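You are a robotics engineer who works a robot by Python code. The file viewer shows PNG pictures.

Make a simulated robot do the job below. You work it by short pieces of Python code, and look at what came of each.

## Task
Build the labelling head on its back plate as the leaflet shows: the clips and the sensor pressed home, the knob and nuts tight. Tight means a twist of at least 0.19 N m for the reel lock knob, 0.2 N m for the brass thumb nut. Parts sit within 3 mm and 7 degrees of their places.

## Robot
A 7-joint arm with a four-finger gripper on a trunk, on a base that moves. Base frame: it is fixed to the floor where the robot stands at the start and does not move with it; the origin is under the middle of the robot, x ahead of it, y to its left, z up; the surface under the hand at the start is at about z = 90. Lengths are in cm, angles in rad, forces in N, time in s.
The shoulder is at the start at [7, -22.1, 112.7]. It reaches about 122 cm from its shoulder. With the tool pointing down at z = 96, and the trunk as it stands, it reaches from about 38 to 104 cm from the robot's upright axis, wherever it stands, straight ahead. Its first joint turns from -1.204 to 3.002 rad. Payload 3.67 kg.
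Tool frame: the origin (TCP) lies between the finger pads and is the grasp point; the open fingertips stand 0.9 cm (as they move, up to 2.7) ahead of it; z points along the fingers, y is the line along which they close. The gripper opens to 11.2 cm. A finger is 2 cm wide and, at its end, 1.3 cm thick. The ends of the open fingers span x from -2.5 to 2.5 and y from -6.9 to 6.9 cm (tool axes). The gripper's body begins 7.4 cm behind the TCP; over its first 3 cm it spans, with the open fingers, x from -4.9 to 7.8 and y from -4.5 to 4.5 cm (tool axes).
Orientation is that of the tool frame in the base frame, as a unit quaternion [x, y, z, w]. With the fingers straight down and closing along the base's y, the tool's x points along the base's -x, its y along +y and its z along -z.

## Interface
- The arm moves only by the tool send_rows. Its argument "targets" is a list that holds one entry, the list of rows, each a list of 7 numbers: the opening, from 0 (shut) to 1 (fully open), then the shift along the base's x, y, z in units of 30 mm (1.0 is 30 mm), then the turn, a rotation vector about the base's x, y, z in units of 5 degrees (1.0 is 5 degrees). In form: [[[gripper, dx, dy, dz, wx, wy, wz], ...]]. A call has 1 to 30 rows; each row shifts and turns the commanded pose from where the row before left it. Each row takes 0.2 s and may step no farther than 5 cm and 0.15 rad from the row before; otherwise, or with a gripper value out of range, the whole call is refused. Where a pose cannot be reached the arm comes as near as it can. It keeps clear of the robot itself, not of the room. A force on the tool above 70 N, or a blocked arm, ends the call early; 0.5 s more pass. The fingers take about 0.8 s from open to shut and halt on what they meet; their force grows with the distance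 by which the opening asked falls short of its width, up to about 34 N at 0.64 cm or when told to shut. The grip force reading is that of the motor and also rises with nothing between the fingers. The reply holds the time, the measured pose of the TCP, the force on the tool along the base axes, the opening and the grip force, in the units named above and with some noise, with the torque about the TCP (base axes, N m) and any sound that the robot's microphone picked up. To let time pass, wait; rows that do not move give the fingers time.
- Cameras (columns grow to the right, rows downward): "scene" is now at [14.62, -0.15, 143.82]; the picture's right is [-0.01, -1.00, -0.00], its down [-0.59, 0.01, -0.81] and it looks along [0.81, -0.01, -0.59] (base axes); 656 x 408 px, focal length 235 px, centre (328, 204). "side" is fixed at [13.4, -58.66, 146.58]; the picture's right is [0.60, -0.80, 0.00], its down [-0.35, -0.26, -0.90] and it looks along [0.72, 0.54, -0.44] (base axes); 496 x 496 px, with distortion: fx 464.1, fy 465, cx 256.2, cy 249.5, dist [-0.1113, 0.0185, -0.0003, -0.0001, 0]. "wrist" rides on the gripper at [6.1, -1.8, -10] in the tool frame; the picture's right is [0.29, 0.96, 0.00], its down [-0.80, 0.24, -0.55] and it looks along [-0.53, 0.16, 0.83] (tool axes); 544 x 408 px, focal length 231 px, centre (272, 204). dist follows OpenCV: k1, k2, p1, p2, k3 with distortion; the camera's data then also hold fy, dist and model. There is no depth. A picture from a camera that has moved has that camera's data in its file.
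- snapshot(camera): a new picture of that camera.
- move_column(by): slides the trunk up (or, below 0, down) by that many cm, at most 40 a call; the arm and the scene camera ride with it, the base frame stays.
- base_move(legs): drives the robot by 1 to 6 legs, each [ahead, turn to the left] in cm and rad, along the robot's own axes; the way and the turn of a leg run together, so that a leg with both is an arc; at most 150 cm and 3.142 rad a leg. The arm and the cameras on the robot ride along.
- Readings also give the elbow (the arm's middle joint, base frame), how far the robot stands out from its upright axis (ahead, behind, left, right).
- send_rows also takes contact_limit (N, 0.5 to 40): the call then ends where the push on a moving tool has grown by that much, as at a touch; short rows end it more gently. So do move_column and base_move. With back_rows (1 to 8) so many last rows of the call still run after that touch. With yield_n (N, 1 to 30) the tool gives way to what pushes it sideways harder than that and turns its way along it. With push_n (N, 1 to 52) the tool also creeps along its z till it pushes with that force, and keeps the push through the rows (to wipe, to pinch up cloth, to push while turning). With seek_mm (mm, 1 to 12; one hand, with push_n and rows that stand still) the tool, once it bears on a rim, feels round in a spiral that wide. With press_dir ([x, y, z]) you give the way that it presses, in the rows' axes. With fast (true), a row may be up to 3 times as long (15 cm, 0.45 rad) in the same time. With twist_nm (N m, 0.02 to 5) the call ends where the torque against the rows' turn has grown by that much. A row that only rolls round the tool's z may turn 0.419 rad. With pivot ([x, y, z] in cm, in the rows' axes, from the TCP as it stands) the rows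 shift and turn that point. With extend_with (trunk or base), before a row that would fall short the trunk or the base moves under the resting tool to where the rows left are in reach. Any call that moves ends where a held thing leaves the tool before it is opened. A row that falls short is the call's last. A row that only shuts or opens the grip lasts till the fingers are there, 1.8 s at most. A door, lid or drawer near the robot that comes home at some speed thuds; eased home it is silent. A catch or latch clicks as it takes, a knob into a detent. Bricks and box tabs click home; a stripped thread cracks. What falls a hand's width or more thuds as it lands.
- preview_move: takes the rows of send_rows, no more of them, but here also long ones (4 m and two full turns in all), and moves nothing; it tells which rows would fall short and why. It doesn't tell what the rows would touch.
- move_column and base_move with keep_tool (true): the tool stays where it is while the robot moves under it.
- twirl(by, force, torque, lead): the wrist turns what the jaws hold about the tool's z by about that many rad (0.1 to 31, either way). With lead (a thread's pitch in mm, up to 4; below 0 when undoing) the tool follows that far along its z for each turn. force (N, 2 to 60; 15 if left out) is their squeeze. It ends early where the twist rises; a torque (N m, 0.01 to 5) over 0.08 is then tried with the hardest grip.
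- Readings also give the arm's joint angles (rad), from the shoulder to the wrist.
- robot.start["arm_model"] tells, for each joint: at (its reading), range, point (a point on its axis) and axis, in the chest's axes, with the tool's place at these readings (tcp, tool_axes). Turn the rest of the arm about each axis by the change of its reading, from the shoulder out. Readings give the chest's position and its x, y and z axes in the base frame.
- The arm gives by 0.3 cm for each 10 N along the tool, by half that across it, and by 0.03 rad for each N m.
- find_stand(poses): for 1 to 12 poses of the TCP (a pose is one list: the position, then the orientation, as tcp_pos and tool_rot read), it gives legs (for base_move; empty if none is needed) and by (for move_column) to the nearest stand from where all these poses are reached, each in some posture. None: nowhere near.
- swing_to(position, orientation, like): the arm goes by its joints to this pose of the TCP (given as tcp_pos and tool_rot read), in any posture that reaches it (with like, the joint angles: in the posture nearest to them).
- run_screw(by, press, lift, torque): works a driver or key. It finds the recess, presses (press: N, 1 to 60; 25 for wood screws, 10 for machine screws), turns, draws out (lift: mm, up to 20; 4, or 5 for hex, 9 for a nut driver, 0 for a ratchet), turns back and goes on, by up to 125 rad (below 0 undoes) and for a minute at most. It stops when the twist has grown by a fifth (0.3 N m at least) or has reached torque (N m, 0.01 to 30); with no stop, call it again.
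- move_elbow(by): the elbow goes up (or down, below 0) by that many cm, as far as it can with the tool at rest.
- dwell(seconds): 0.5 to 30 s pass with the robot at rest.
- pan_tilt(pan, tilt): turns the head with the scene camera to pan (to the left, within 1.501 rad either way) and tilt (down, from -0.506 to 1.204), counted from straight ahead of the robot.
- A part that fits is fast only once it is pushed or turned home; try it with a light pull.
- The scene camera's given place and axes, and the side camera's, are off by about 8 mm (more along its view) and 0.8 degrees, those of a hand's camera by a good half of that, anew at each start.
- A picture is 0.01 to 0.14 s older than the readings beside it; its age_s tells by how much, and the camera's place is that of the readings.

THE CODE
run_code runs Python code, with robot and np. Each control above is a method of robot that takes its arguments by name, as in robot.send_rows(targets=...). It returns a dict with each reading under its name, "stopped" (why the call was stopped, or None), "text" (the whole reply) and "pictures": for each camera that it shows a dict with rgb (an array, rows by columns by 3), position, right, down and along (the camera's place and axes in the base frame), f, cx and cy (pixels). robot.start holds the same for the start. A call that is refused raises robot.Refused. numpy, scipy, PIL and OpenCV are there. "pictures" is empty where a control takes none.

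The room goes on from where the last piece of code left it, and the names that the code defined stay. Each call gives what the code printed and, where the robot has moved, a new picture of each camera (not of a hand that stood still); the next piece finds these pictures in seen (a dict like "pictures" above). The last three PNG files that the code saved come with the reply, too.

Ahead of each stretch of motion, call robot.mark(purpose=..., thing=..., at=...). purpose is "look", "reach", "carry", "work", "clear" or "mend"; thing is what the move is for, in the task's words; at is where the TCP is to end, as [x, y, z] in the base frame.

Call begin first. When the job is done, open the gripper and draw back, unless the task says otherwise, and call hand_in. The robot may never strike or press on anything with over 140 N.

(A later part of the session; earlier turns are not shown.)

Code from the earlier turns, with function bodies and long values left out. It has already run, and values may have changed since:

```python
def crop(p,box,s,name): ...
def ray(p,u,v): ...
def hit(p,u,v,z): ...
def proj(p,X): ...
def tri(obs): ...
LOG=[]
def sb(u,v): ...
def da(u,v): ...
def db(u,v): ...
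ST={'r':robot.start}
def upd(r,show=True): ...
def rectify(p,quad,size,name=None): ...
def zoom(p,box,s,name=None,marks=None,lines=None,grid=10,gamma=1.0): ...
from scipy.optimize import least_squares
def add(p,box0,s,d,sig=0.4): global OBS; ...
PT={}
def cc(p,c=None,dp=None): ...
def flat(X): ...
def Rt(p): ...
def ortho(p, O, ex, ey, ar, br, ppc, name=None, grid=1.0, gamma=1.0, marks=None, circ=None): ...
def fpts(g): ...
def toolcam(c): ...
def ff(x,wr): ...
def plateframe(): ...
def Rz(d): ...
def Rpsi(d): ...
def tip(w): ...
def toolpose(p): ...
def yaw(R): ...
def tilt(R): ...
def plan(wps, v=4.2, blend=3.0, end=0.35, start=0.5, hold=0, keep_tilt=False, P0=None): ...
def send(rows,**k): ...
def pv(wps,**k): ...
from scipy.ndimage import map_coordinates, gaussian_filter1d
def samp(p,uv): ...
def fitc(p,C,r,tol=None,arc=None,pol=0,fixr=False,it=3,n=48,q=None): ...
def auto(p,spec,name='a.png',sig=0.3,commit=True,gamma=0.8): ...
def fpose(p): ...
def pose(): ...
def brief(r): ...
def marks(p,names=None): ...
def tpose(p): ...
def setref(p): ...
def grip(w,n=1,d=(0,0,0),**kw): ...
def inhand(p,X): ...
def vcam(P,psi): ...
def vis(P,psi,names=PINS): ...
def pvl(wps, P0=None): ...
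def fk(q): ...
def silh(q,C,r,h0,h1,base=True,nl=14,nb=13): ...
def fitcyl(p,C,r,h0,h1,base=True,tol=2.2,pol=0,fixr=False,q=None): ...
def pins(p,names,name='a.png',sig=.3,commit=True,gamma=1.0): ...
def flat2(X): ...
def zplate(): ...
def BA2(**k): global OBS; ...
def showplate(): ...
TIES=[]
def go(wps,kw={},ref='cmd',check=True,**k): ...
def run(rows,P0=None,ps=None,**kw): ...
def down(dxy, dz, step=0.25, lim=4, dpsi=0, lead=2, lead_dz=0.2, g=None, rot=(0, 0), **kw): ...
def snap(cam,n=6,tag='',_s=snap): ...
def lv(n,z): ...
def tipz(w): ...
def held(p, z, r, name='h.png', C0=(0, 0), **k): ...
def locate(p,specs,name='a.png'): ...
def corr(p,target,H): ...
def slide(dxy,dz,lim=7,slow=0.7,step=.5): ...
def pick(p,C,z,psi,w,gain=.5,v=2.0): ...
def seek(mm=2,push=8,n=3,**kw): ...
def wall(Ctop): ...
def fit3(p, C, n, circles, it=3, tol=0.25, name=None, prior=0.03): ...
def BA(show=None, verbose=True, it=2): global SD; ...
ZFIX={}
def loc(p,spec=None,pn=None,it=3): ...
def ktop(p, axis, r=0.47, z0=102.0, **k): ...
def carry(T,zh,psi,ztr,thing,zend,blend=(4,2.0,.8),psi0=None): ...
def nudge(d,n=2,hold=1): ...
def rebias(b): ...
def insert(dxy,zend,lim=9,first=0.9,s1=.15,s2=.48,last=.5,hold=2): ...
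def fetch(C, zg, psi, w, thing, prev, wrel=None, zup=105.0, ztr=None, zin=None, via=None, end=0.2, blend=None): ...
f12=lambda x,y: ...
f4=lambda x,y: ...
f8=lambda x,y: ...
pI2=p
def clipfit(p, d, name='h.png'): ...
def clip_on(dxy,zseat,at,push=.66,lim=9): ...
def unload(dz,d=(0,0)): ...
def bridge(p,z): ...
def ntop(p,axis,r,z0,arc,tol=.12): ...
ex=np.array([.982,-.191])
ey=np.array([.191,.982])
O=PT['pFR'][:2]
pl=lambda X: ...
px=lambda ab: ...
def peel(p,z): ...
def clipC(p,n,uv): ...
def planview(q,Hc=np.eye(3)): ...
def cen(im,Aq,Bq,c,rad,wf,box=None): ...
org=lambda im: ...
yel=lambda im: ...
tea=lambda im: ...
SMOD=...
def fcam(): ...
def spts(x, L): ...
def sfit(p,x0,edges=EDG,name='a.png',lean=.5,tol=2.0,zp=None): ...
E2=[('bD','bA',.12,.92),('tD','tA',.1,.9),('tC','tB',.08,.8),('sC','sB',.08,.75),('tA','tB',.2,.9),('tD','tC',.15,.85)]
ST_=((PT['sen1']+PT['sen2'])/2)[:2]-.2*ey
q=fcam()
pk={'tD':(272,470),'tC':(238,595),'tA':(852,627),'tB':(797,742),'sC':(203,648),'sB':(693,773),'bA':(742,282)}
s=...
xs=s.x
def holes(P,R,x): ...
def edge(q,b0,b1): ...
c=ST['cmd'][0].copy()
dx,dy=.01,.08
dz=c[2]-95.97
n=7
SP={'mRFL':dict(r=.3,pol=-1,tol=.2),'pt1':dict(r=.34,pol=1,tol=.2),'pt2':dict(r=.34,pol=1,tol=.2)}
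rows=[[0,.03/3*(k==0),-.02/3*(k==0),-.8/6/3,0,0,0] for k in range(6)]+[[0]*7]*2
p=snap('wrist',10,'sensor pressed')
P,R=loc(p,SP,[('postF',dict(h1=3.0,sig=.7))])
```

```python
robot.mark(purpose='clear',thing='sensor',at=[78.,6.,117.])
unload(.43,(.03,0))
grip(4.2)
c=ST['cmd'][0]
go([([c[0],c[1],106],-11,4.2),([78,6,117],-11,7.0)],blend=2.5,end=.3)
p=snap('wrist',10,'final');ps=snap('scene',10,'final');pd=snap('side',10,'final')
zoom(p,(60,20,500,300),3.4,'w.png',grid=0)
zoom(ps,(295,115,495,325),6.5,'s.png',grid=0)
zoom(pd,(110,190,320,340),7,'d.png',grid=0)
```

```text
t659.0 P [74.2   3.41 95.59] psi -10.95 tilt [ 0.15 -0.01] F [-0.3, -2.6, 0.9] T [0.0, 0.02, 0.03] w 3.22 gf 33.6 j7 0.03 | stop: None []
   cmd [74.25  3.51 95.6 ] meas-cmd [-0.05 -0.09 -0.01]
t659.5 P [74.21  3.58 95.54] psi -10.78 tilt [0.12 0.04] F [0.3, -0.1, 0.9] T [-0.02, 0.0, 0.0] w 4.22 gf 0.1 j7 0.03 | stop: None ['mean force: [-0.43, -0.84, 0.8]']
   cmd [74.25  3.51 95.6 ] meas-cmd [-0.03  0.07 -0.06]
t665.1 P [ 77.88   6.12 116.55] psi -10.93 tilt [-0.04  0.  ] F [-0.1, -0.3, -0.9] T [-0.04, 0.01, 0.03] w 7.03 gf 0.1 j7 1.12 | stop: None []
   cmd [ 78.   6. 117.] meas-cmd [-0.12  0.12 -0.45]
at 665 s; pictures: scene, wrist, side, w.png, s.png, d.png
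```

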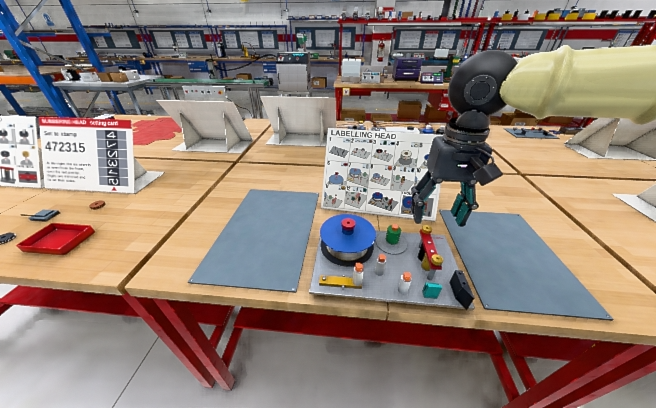

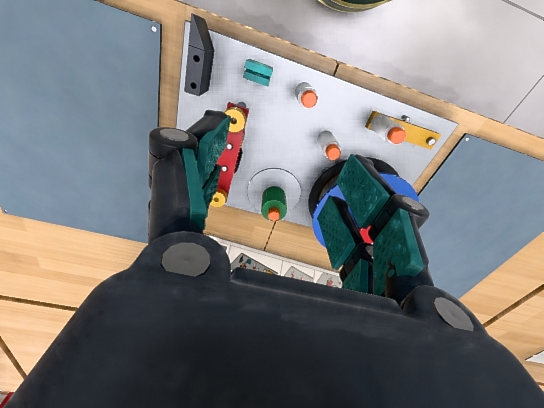

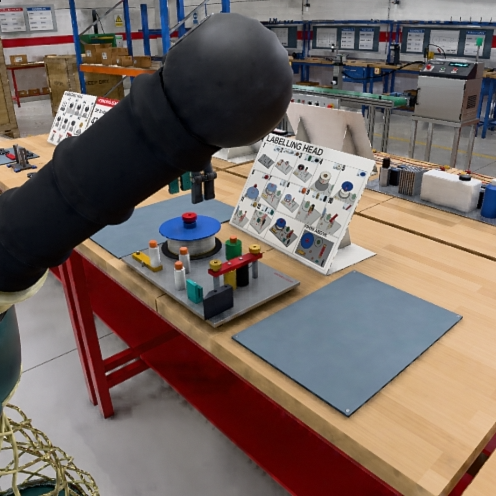

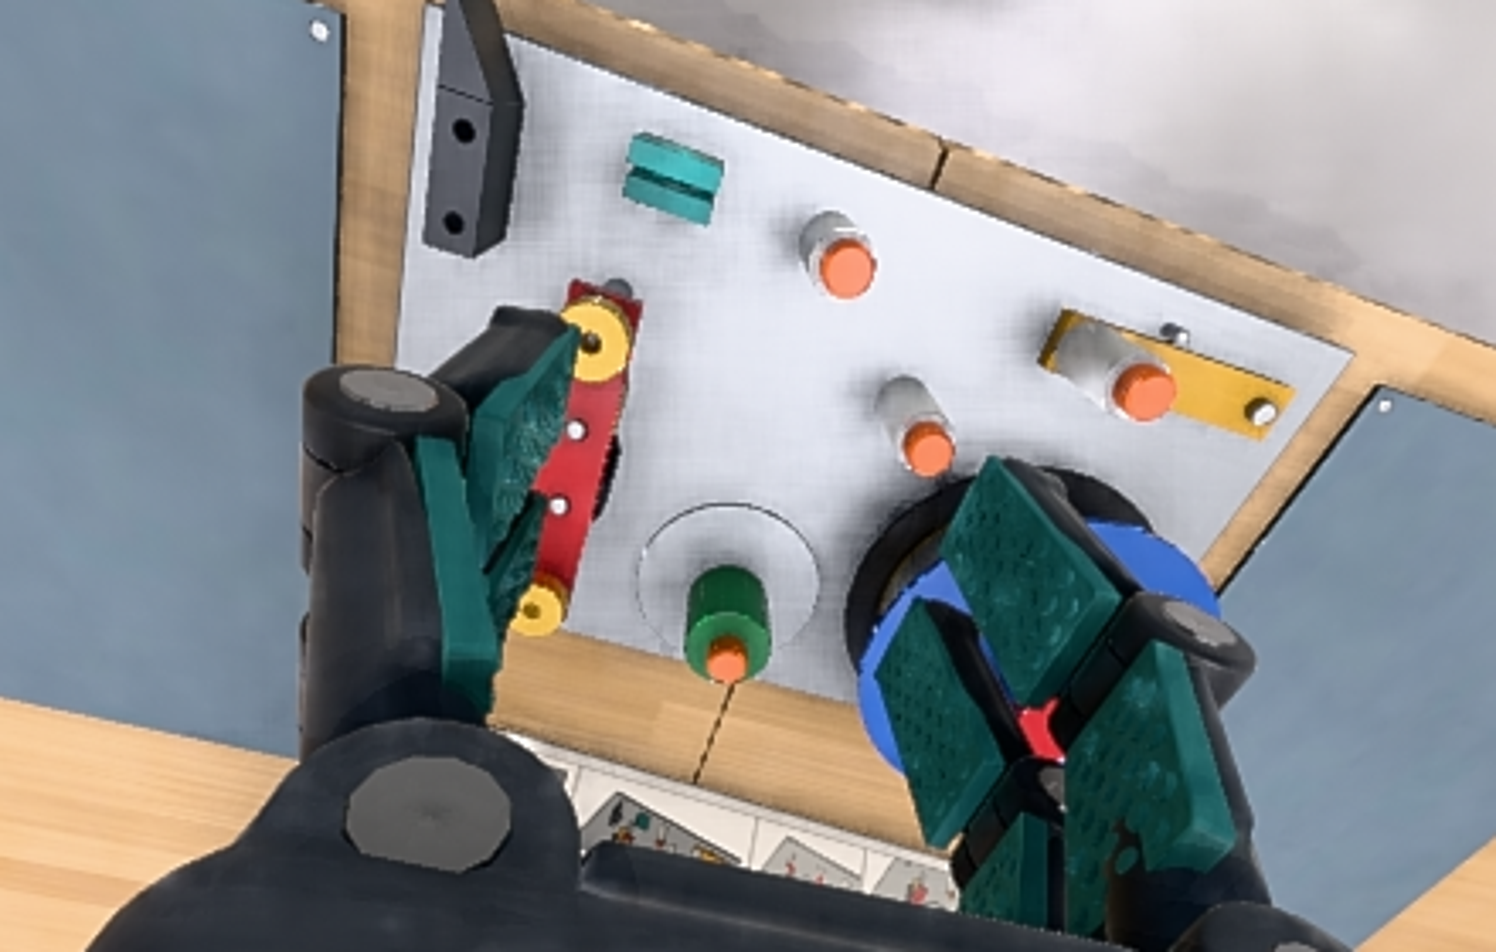

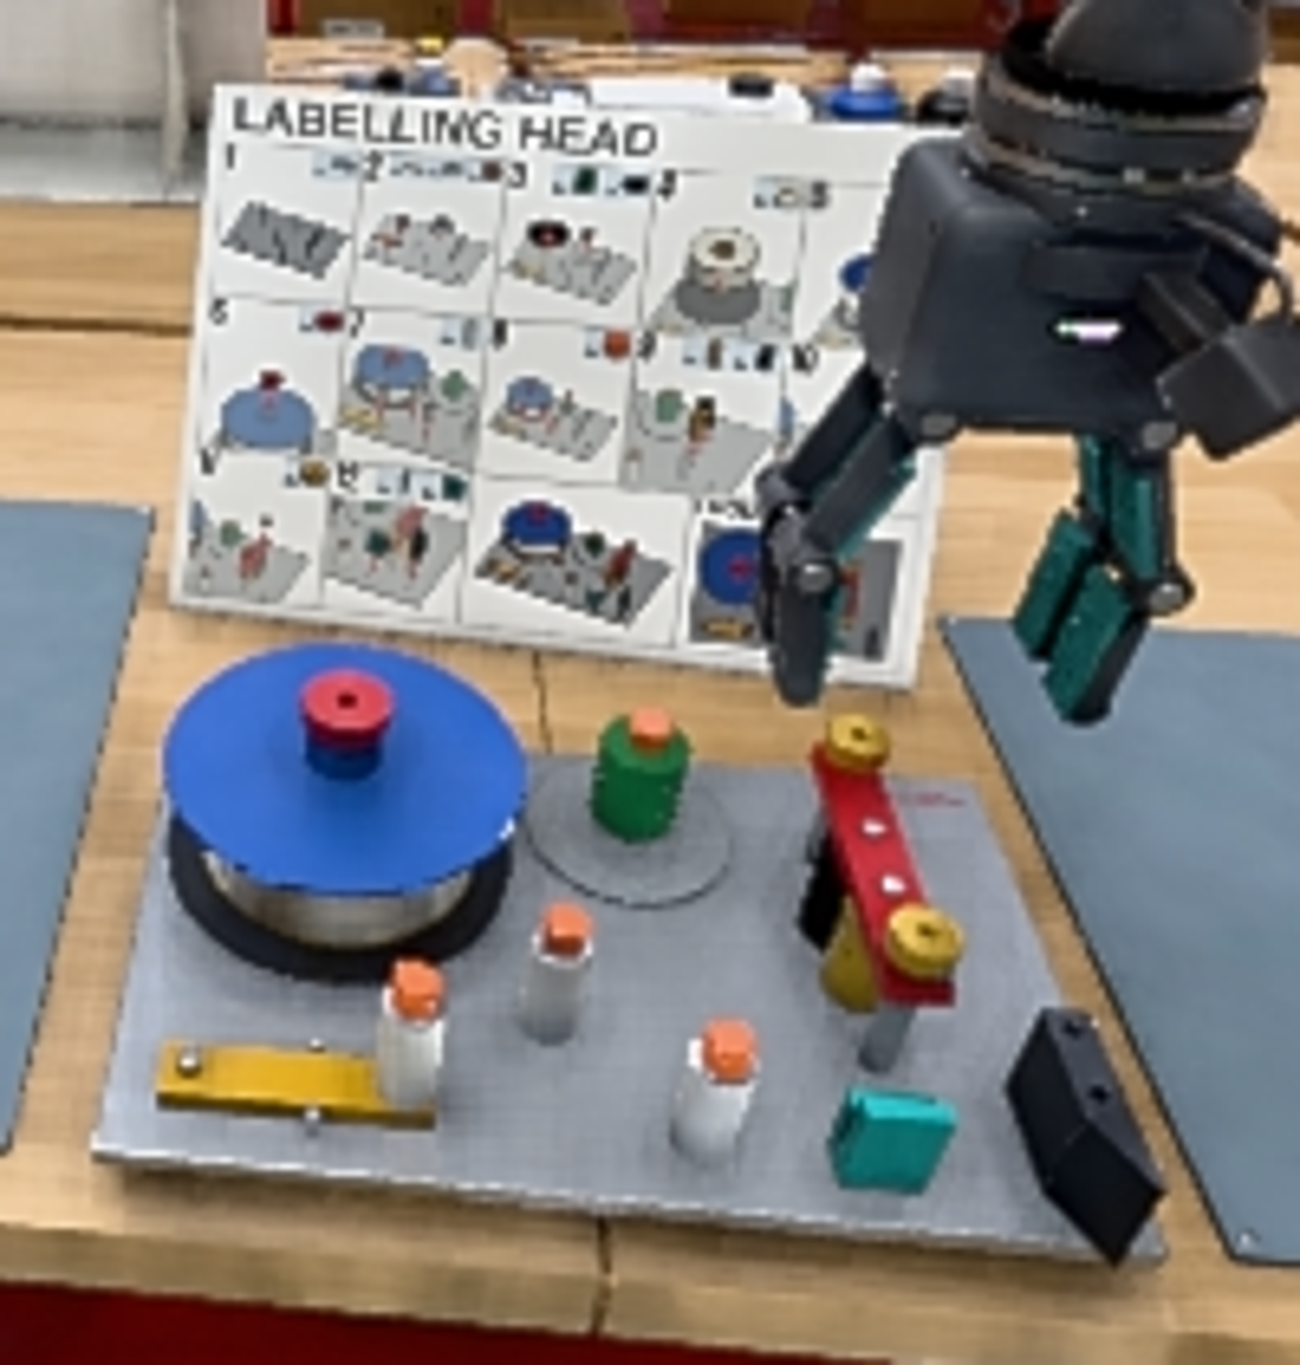

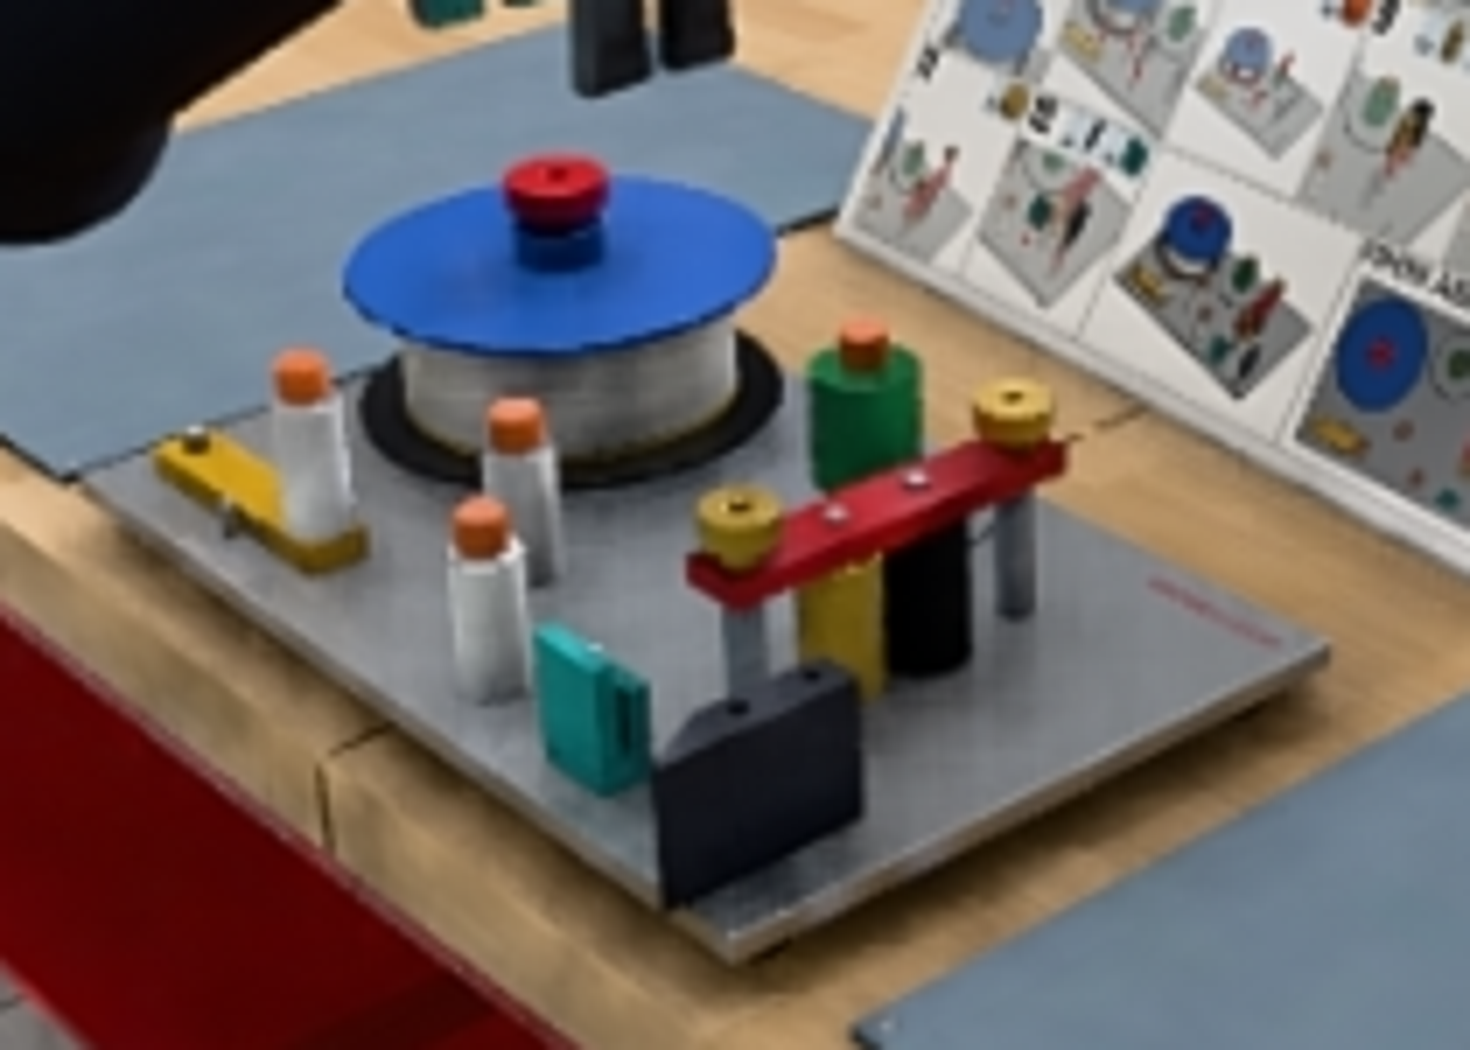

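```python
P,R=loc(p,{'mRFL':dict(r=.3,pol=-1,tol=.3),'mLFR':dict(r=.3,pol=-1,tol=.3),'piv':dict(r=.38,pol=-1,tol=.25),'shB':dict(r=.28,pol=-1,tol=.2),'shK':dict(r=.28,pol=-1,tol=.2),'pt1':dict(r=.34,pol=1,tol=.25),'pt2':dict(r=.34,pol=1,tol=.25)})
nom=PT['piv'][:2]-8.5*ey
o=auto(p,{'dclip':dict(r=.85,C=np.r_[nom,99.65],tol=.25),'i1':dict(r=.85,C=lv('idl1',98.45),tol=.25),'i2':dict(r=.85,C=lv('idl2',98.45),tol=.25),'rw':dict(r=.85,C=lv('rew',99.3),tol=.25)},'a.png',commit=False)
print('dancer clip off nominal',o['dclip'][0][:2]-nom,[(o[a][0]-PT[b])[:2].round(2) for a,b in (('i1','idl1'),('i2','idl2'),('rw','rew'))])
ortho(p,[ST_[0],ST_[1],96.77],[-.191,-.982,0],[-.982,.191,0],(-3,3),(-3,3),100,'h.png',grid=.5)
d=robot.snapshot(camera='wrist');print(ST['r']['ft_force'])
```

```text
mRFL C [ 71.13 -10.3   90.33] r 0.273 e 0.06 d [-0.05  0.12]
mLFR C [80.13 37.21 90.33] r 0.249 e 0.09 d [-0.02 -0.15]
piv C [80.2  29.09 94.02] r 0.413 e 0.11 d [ 0.02 -0.11]
shB C [82.47  0.57 98.43] r 0.301 e 0.09 d [-0.14  0.04]
shK C [85.67 -0.09 98.44] r 0.311 e 0.06 d [-0.14  0.01]
pt1 C [73.35 -3.27 97.14] r 0.332 e 0.07 d [-0.08  0.07]
pt2 C [76.09 -3.8  97.14] r 0.329 e 0.05 d [-0.09  0.08]
129 final n 7 rms 0.14 dp [ 0.03 -0.01  0.17] [-0.02 -0.    0.1 ] []
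at [ 77.91   6.12 116.72] psi -10.83 [-0.04 -0.02] read [ 78.07   6.08 116.68] meas-chain [-0.09  0.12 -0.28]
dclip C [78.62 20.85 99.65] r 0.887 e 0.12 d 
i1 C [82.04 14.15 98.45] r 0.839 e 0.14 d 
i2 C [75.9   9.63 98.45] r 0.948 e 0.23 d 
rw C [92.41  7.42 99.3 ] r 0.851 e 0.17 d 
dancer clip off nominal [ 0.05 -0.  ] [array([0.05, 0.08]), array([-0.13, -0.03]), array([-0.01, -0.05])]
[-0.1, -0.3, -0.9]
at 665 s; pictures: b.png, a.png, h.png
```

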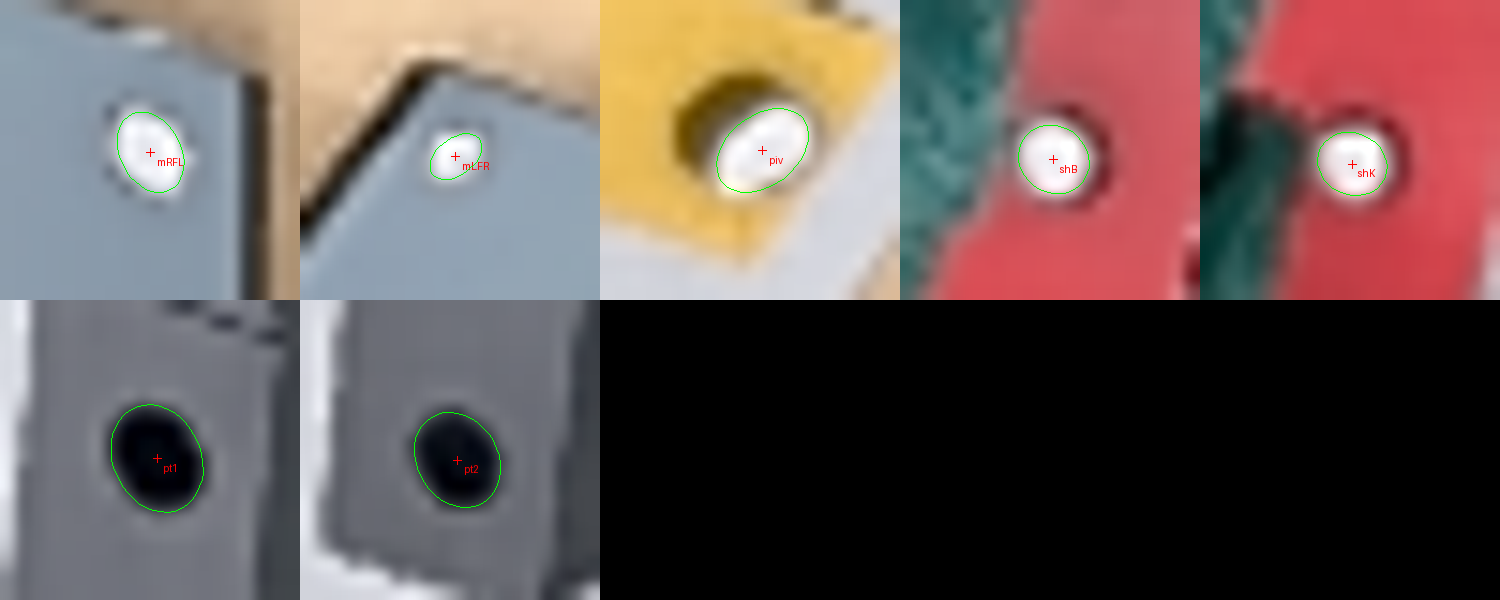

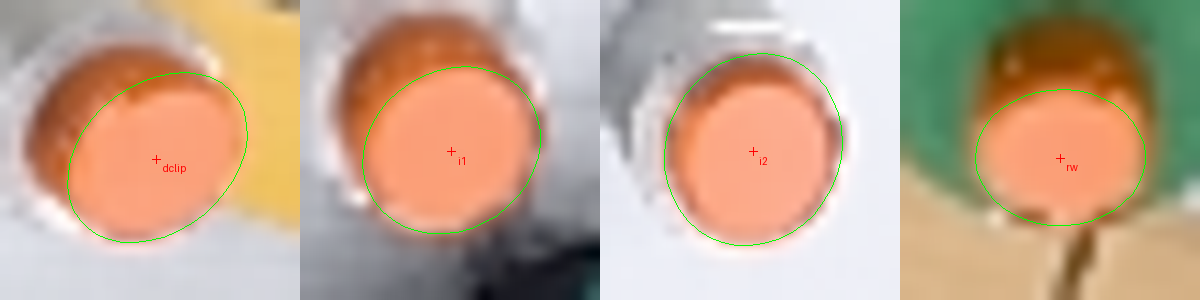

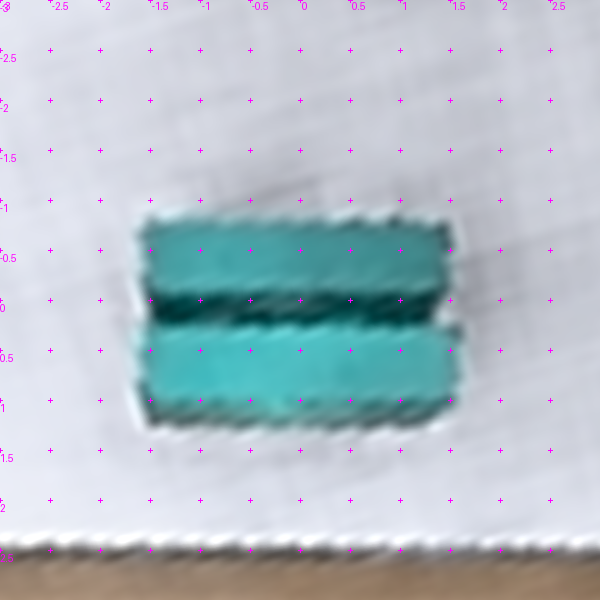

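```python
from PIL import Image
for cam in ["scene","side","wrist"]:
    r = robot.snapshot(camera=cam)
    im = Image.fromarray(np.asarray(r["pictures"][cam]["rgb"]).astype(np.uint8))
    im = im.resize((im.width*2, im.height*2), Image.LANCZOS)
    im.save(f"final_{cam}.png")
print(r["text"])
```

```text
taken
at 665 s; pictures: final_scene.png, final_side.png, final_wrist.png
```

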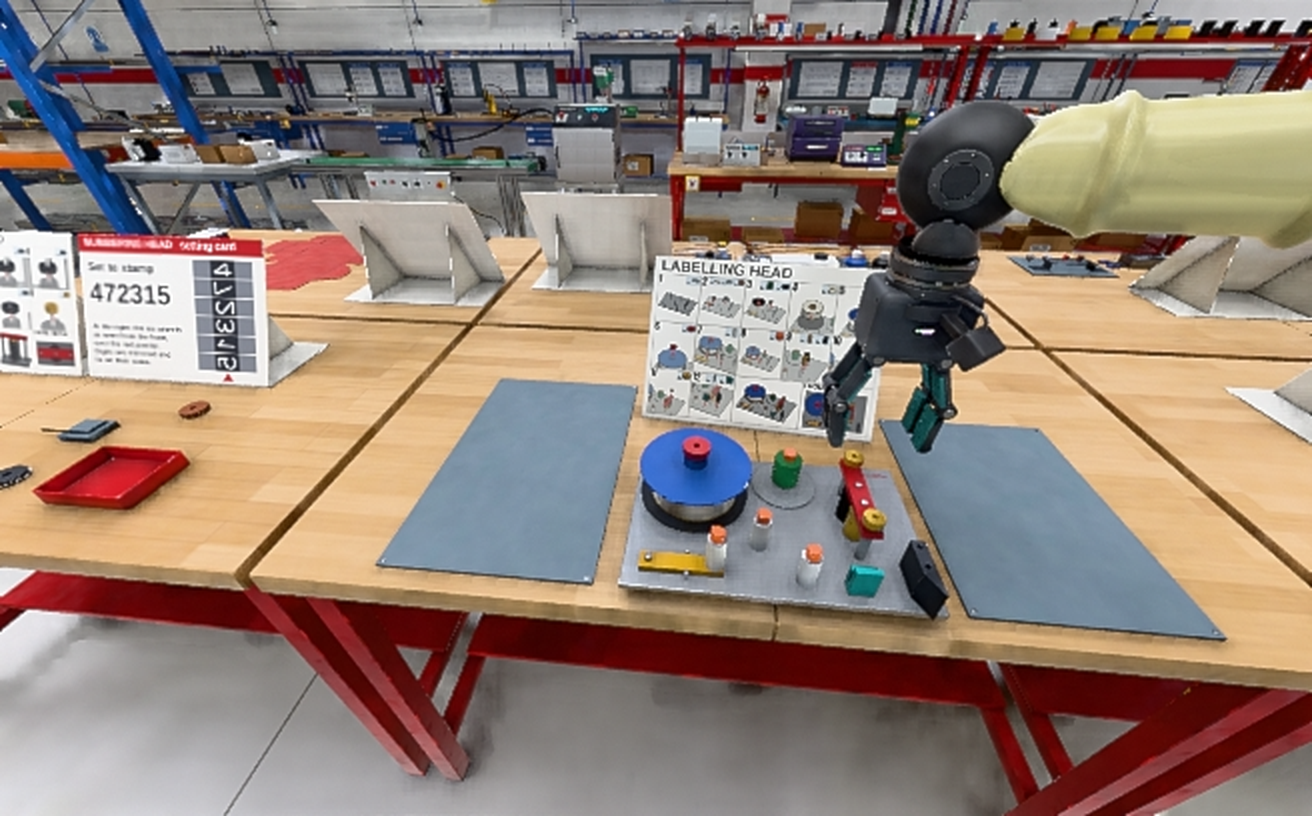

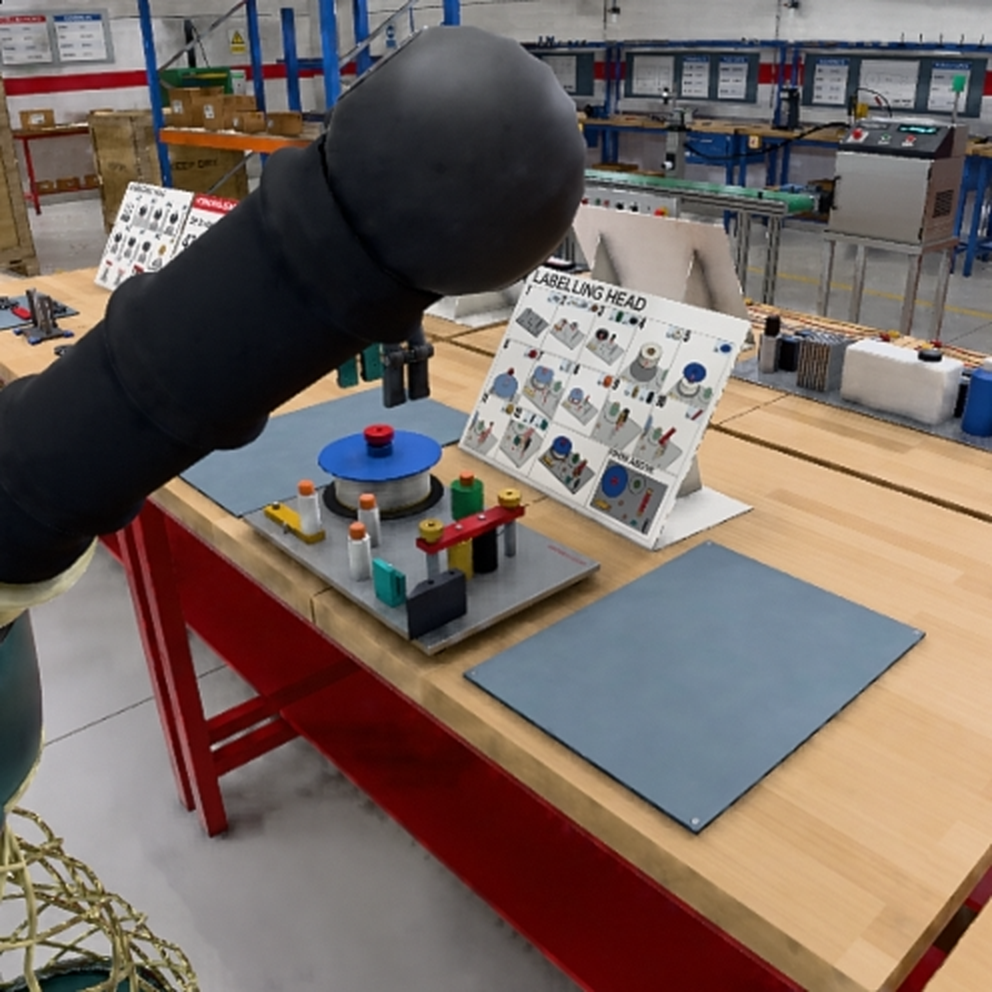

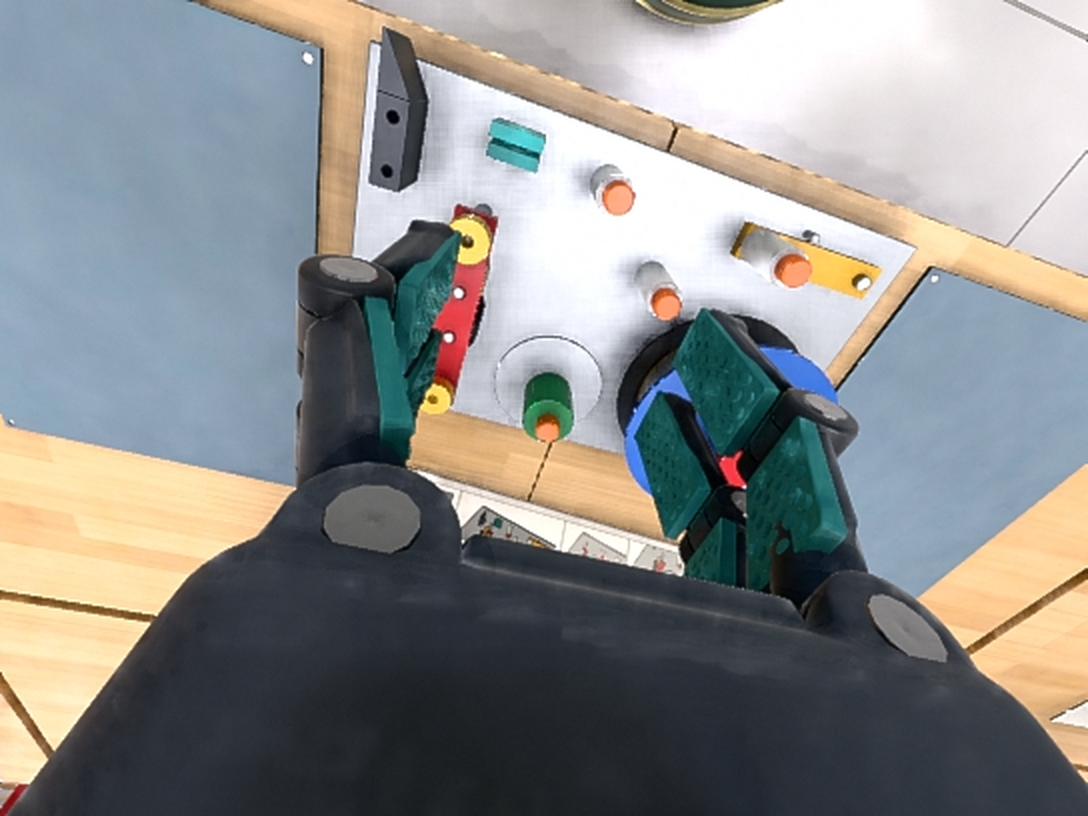

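Request:
hand_in()

```text
Handed in.
```

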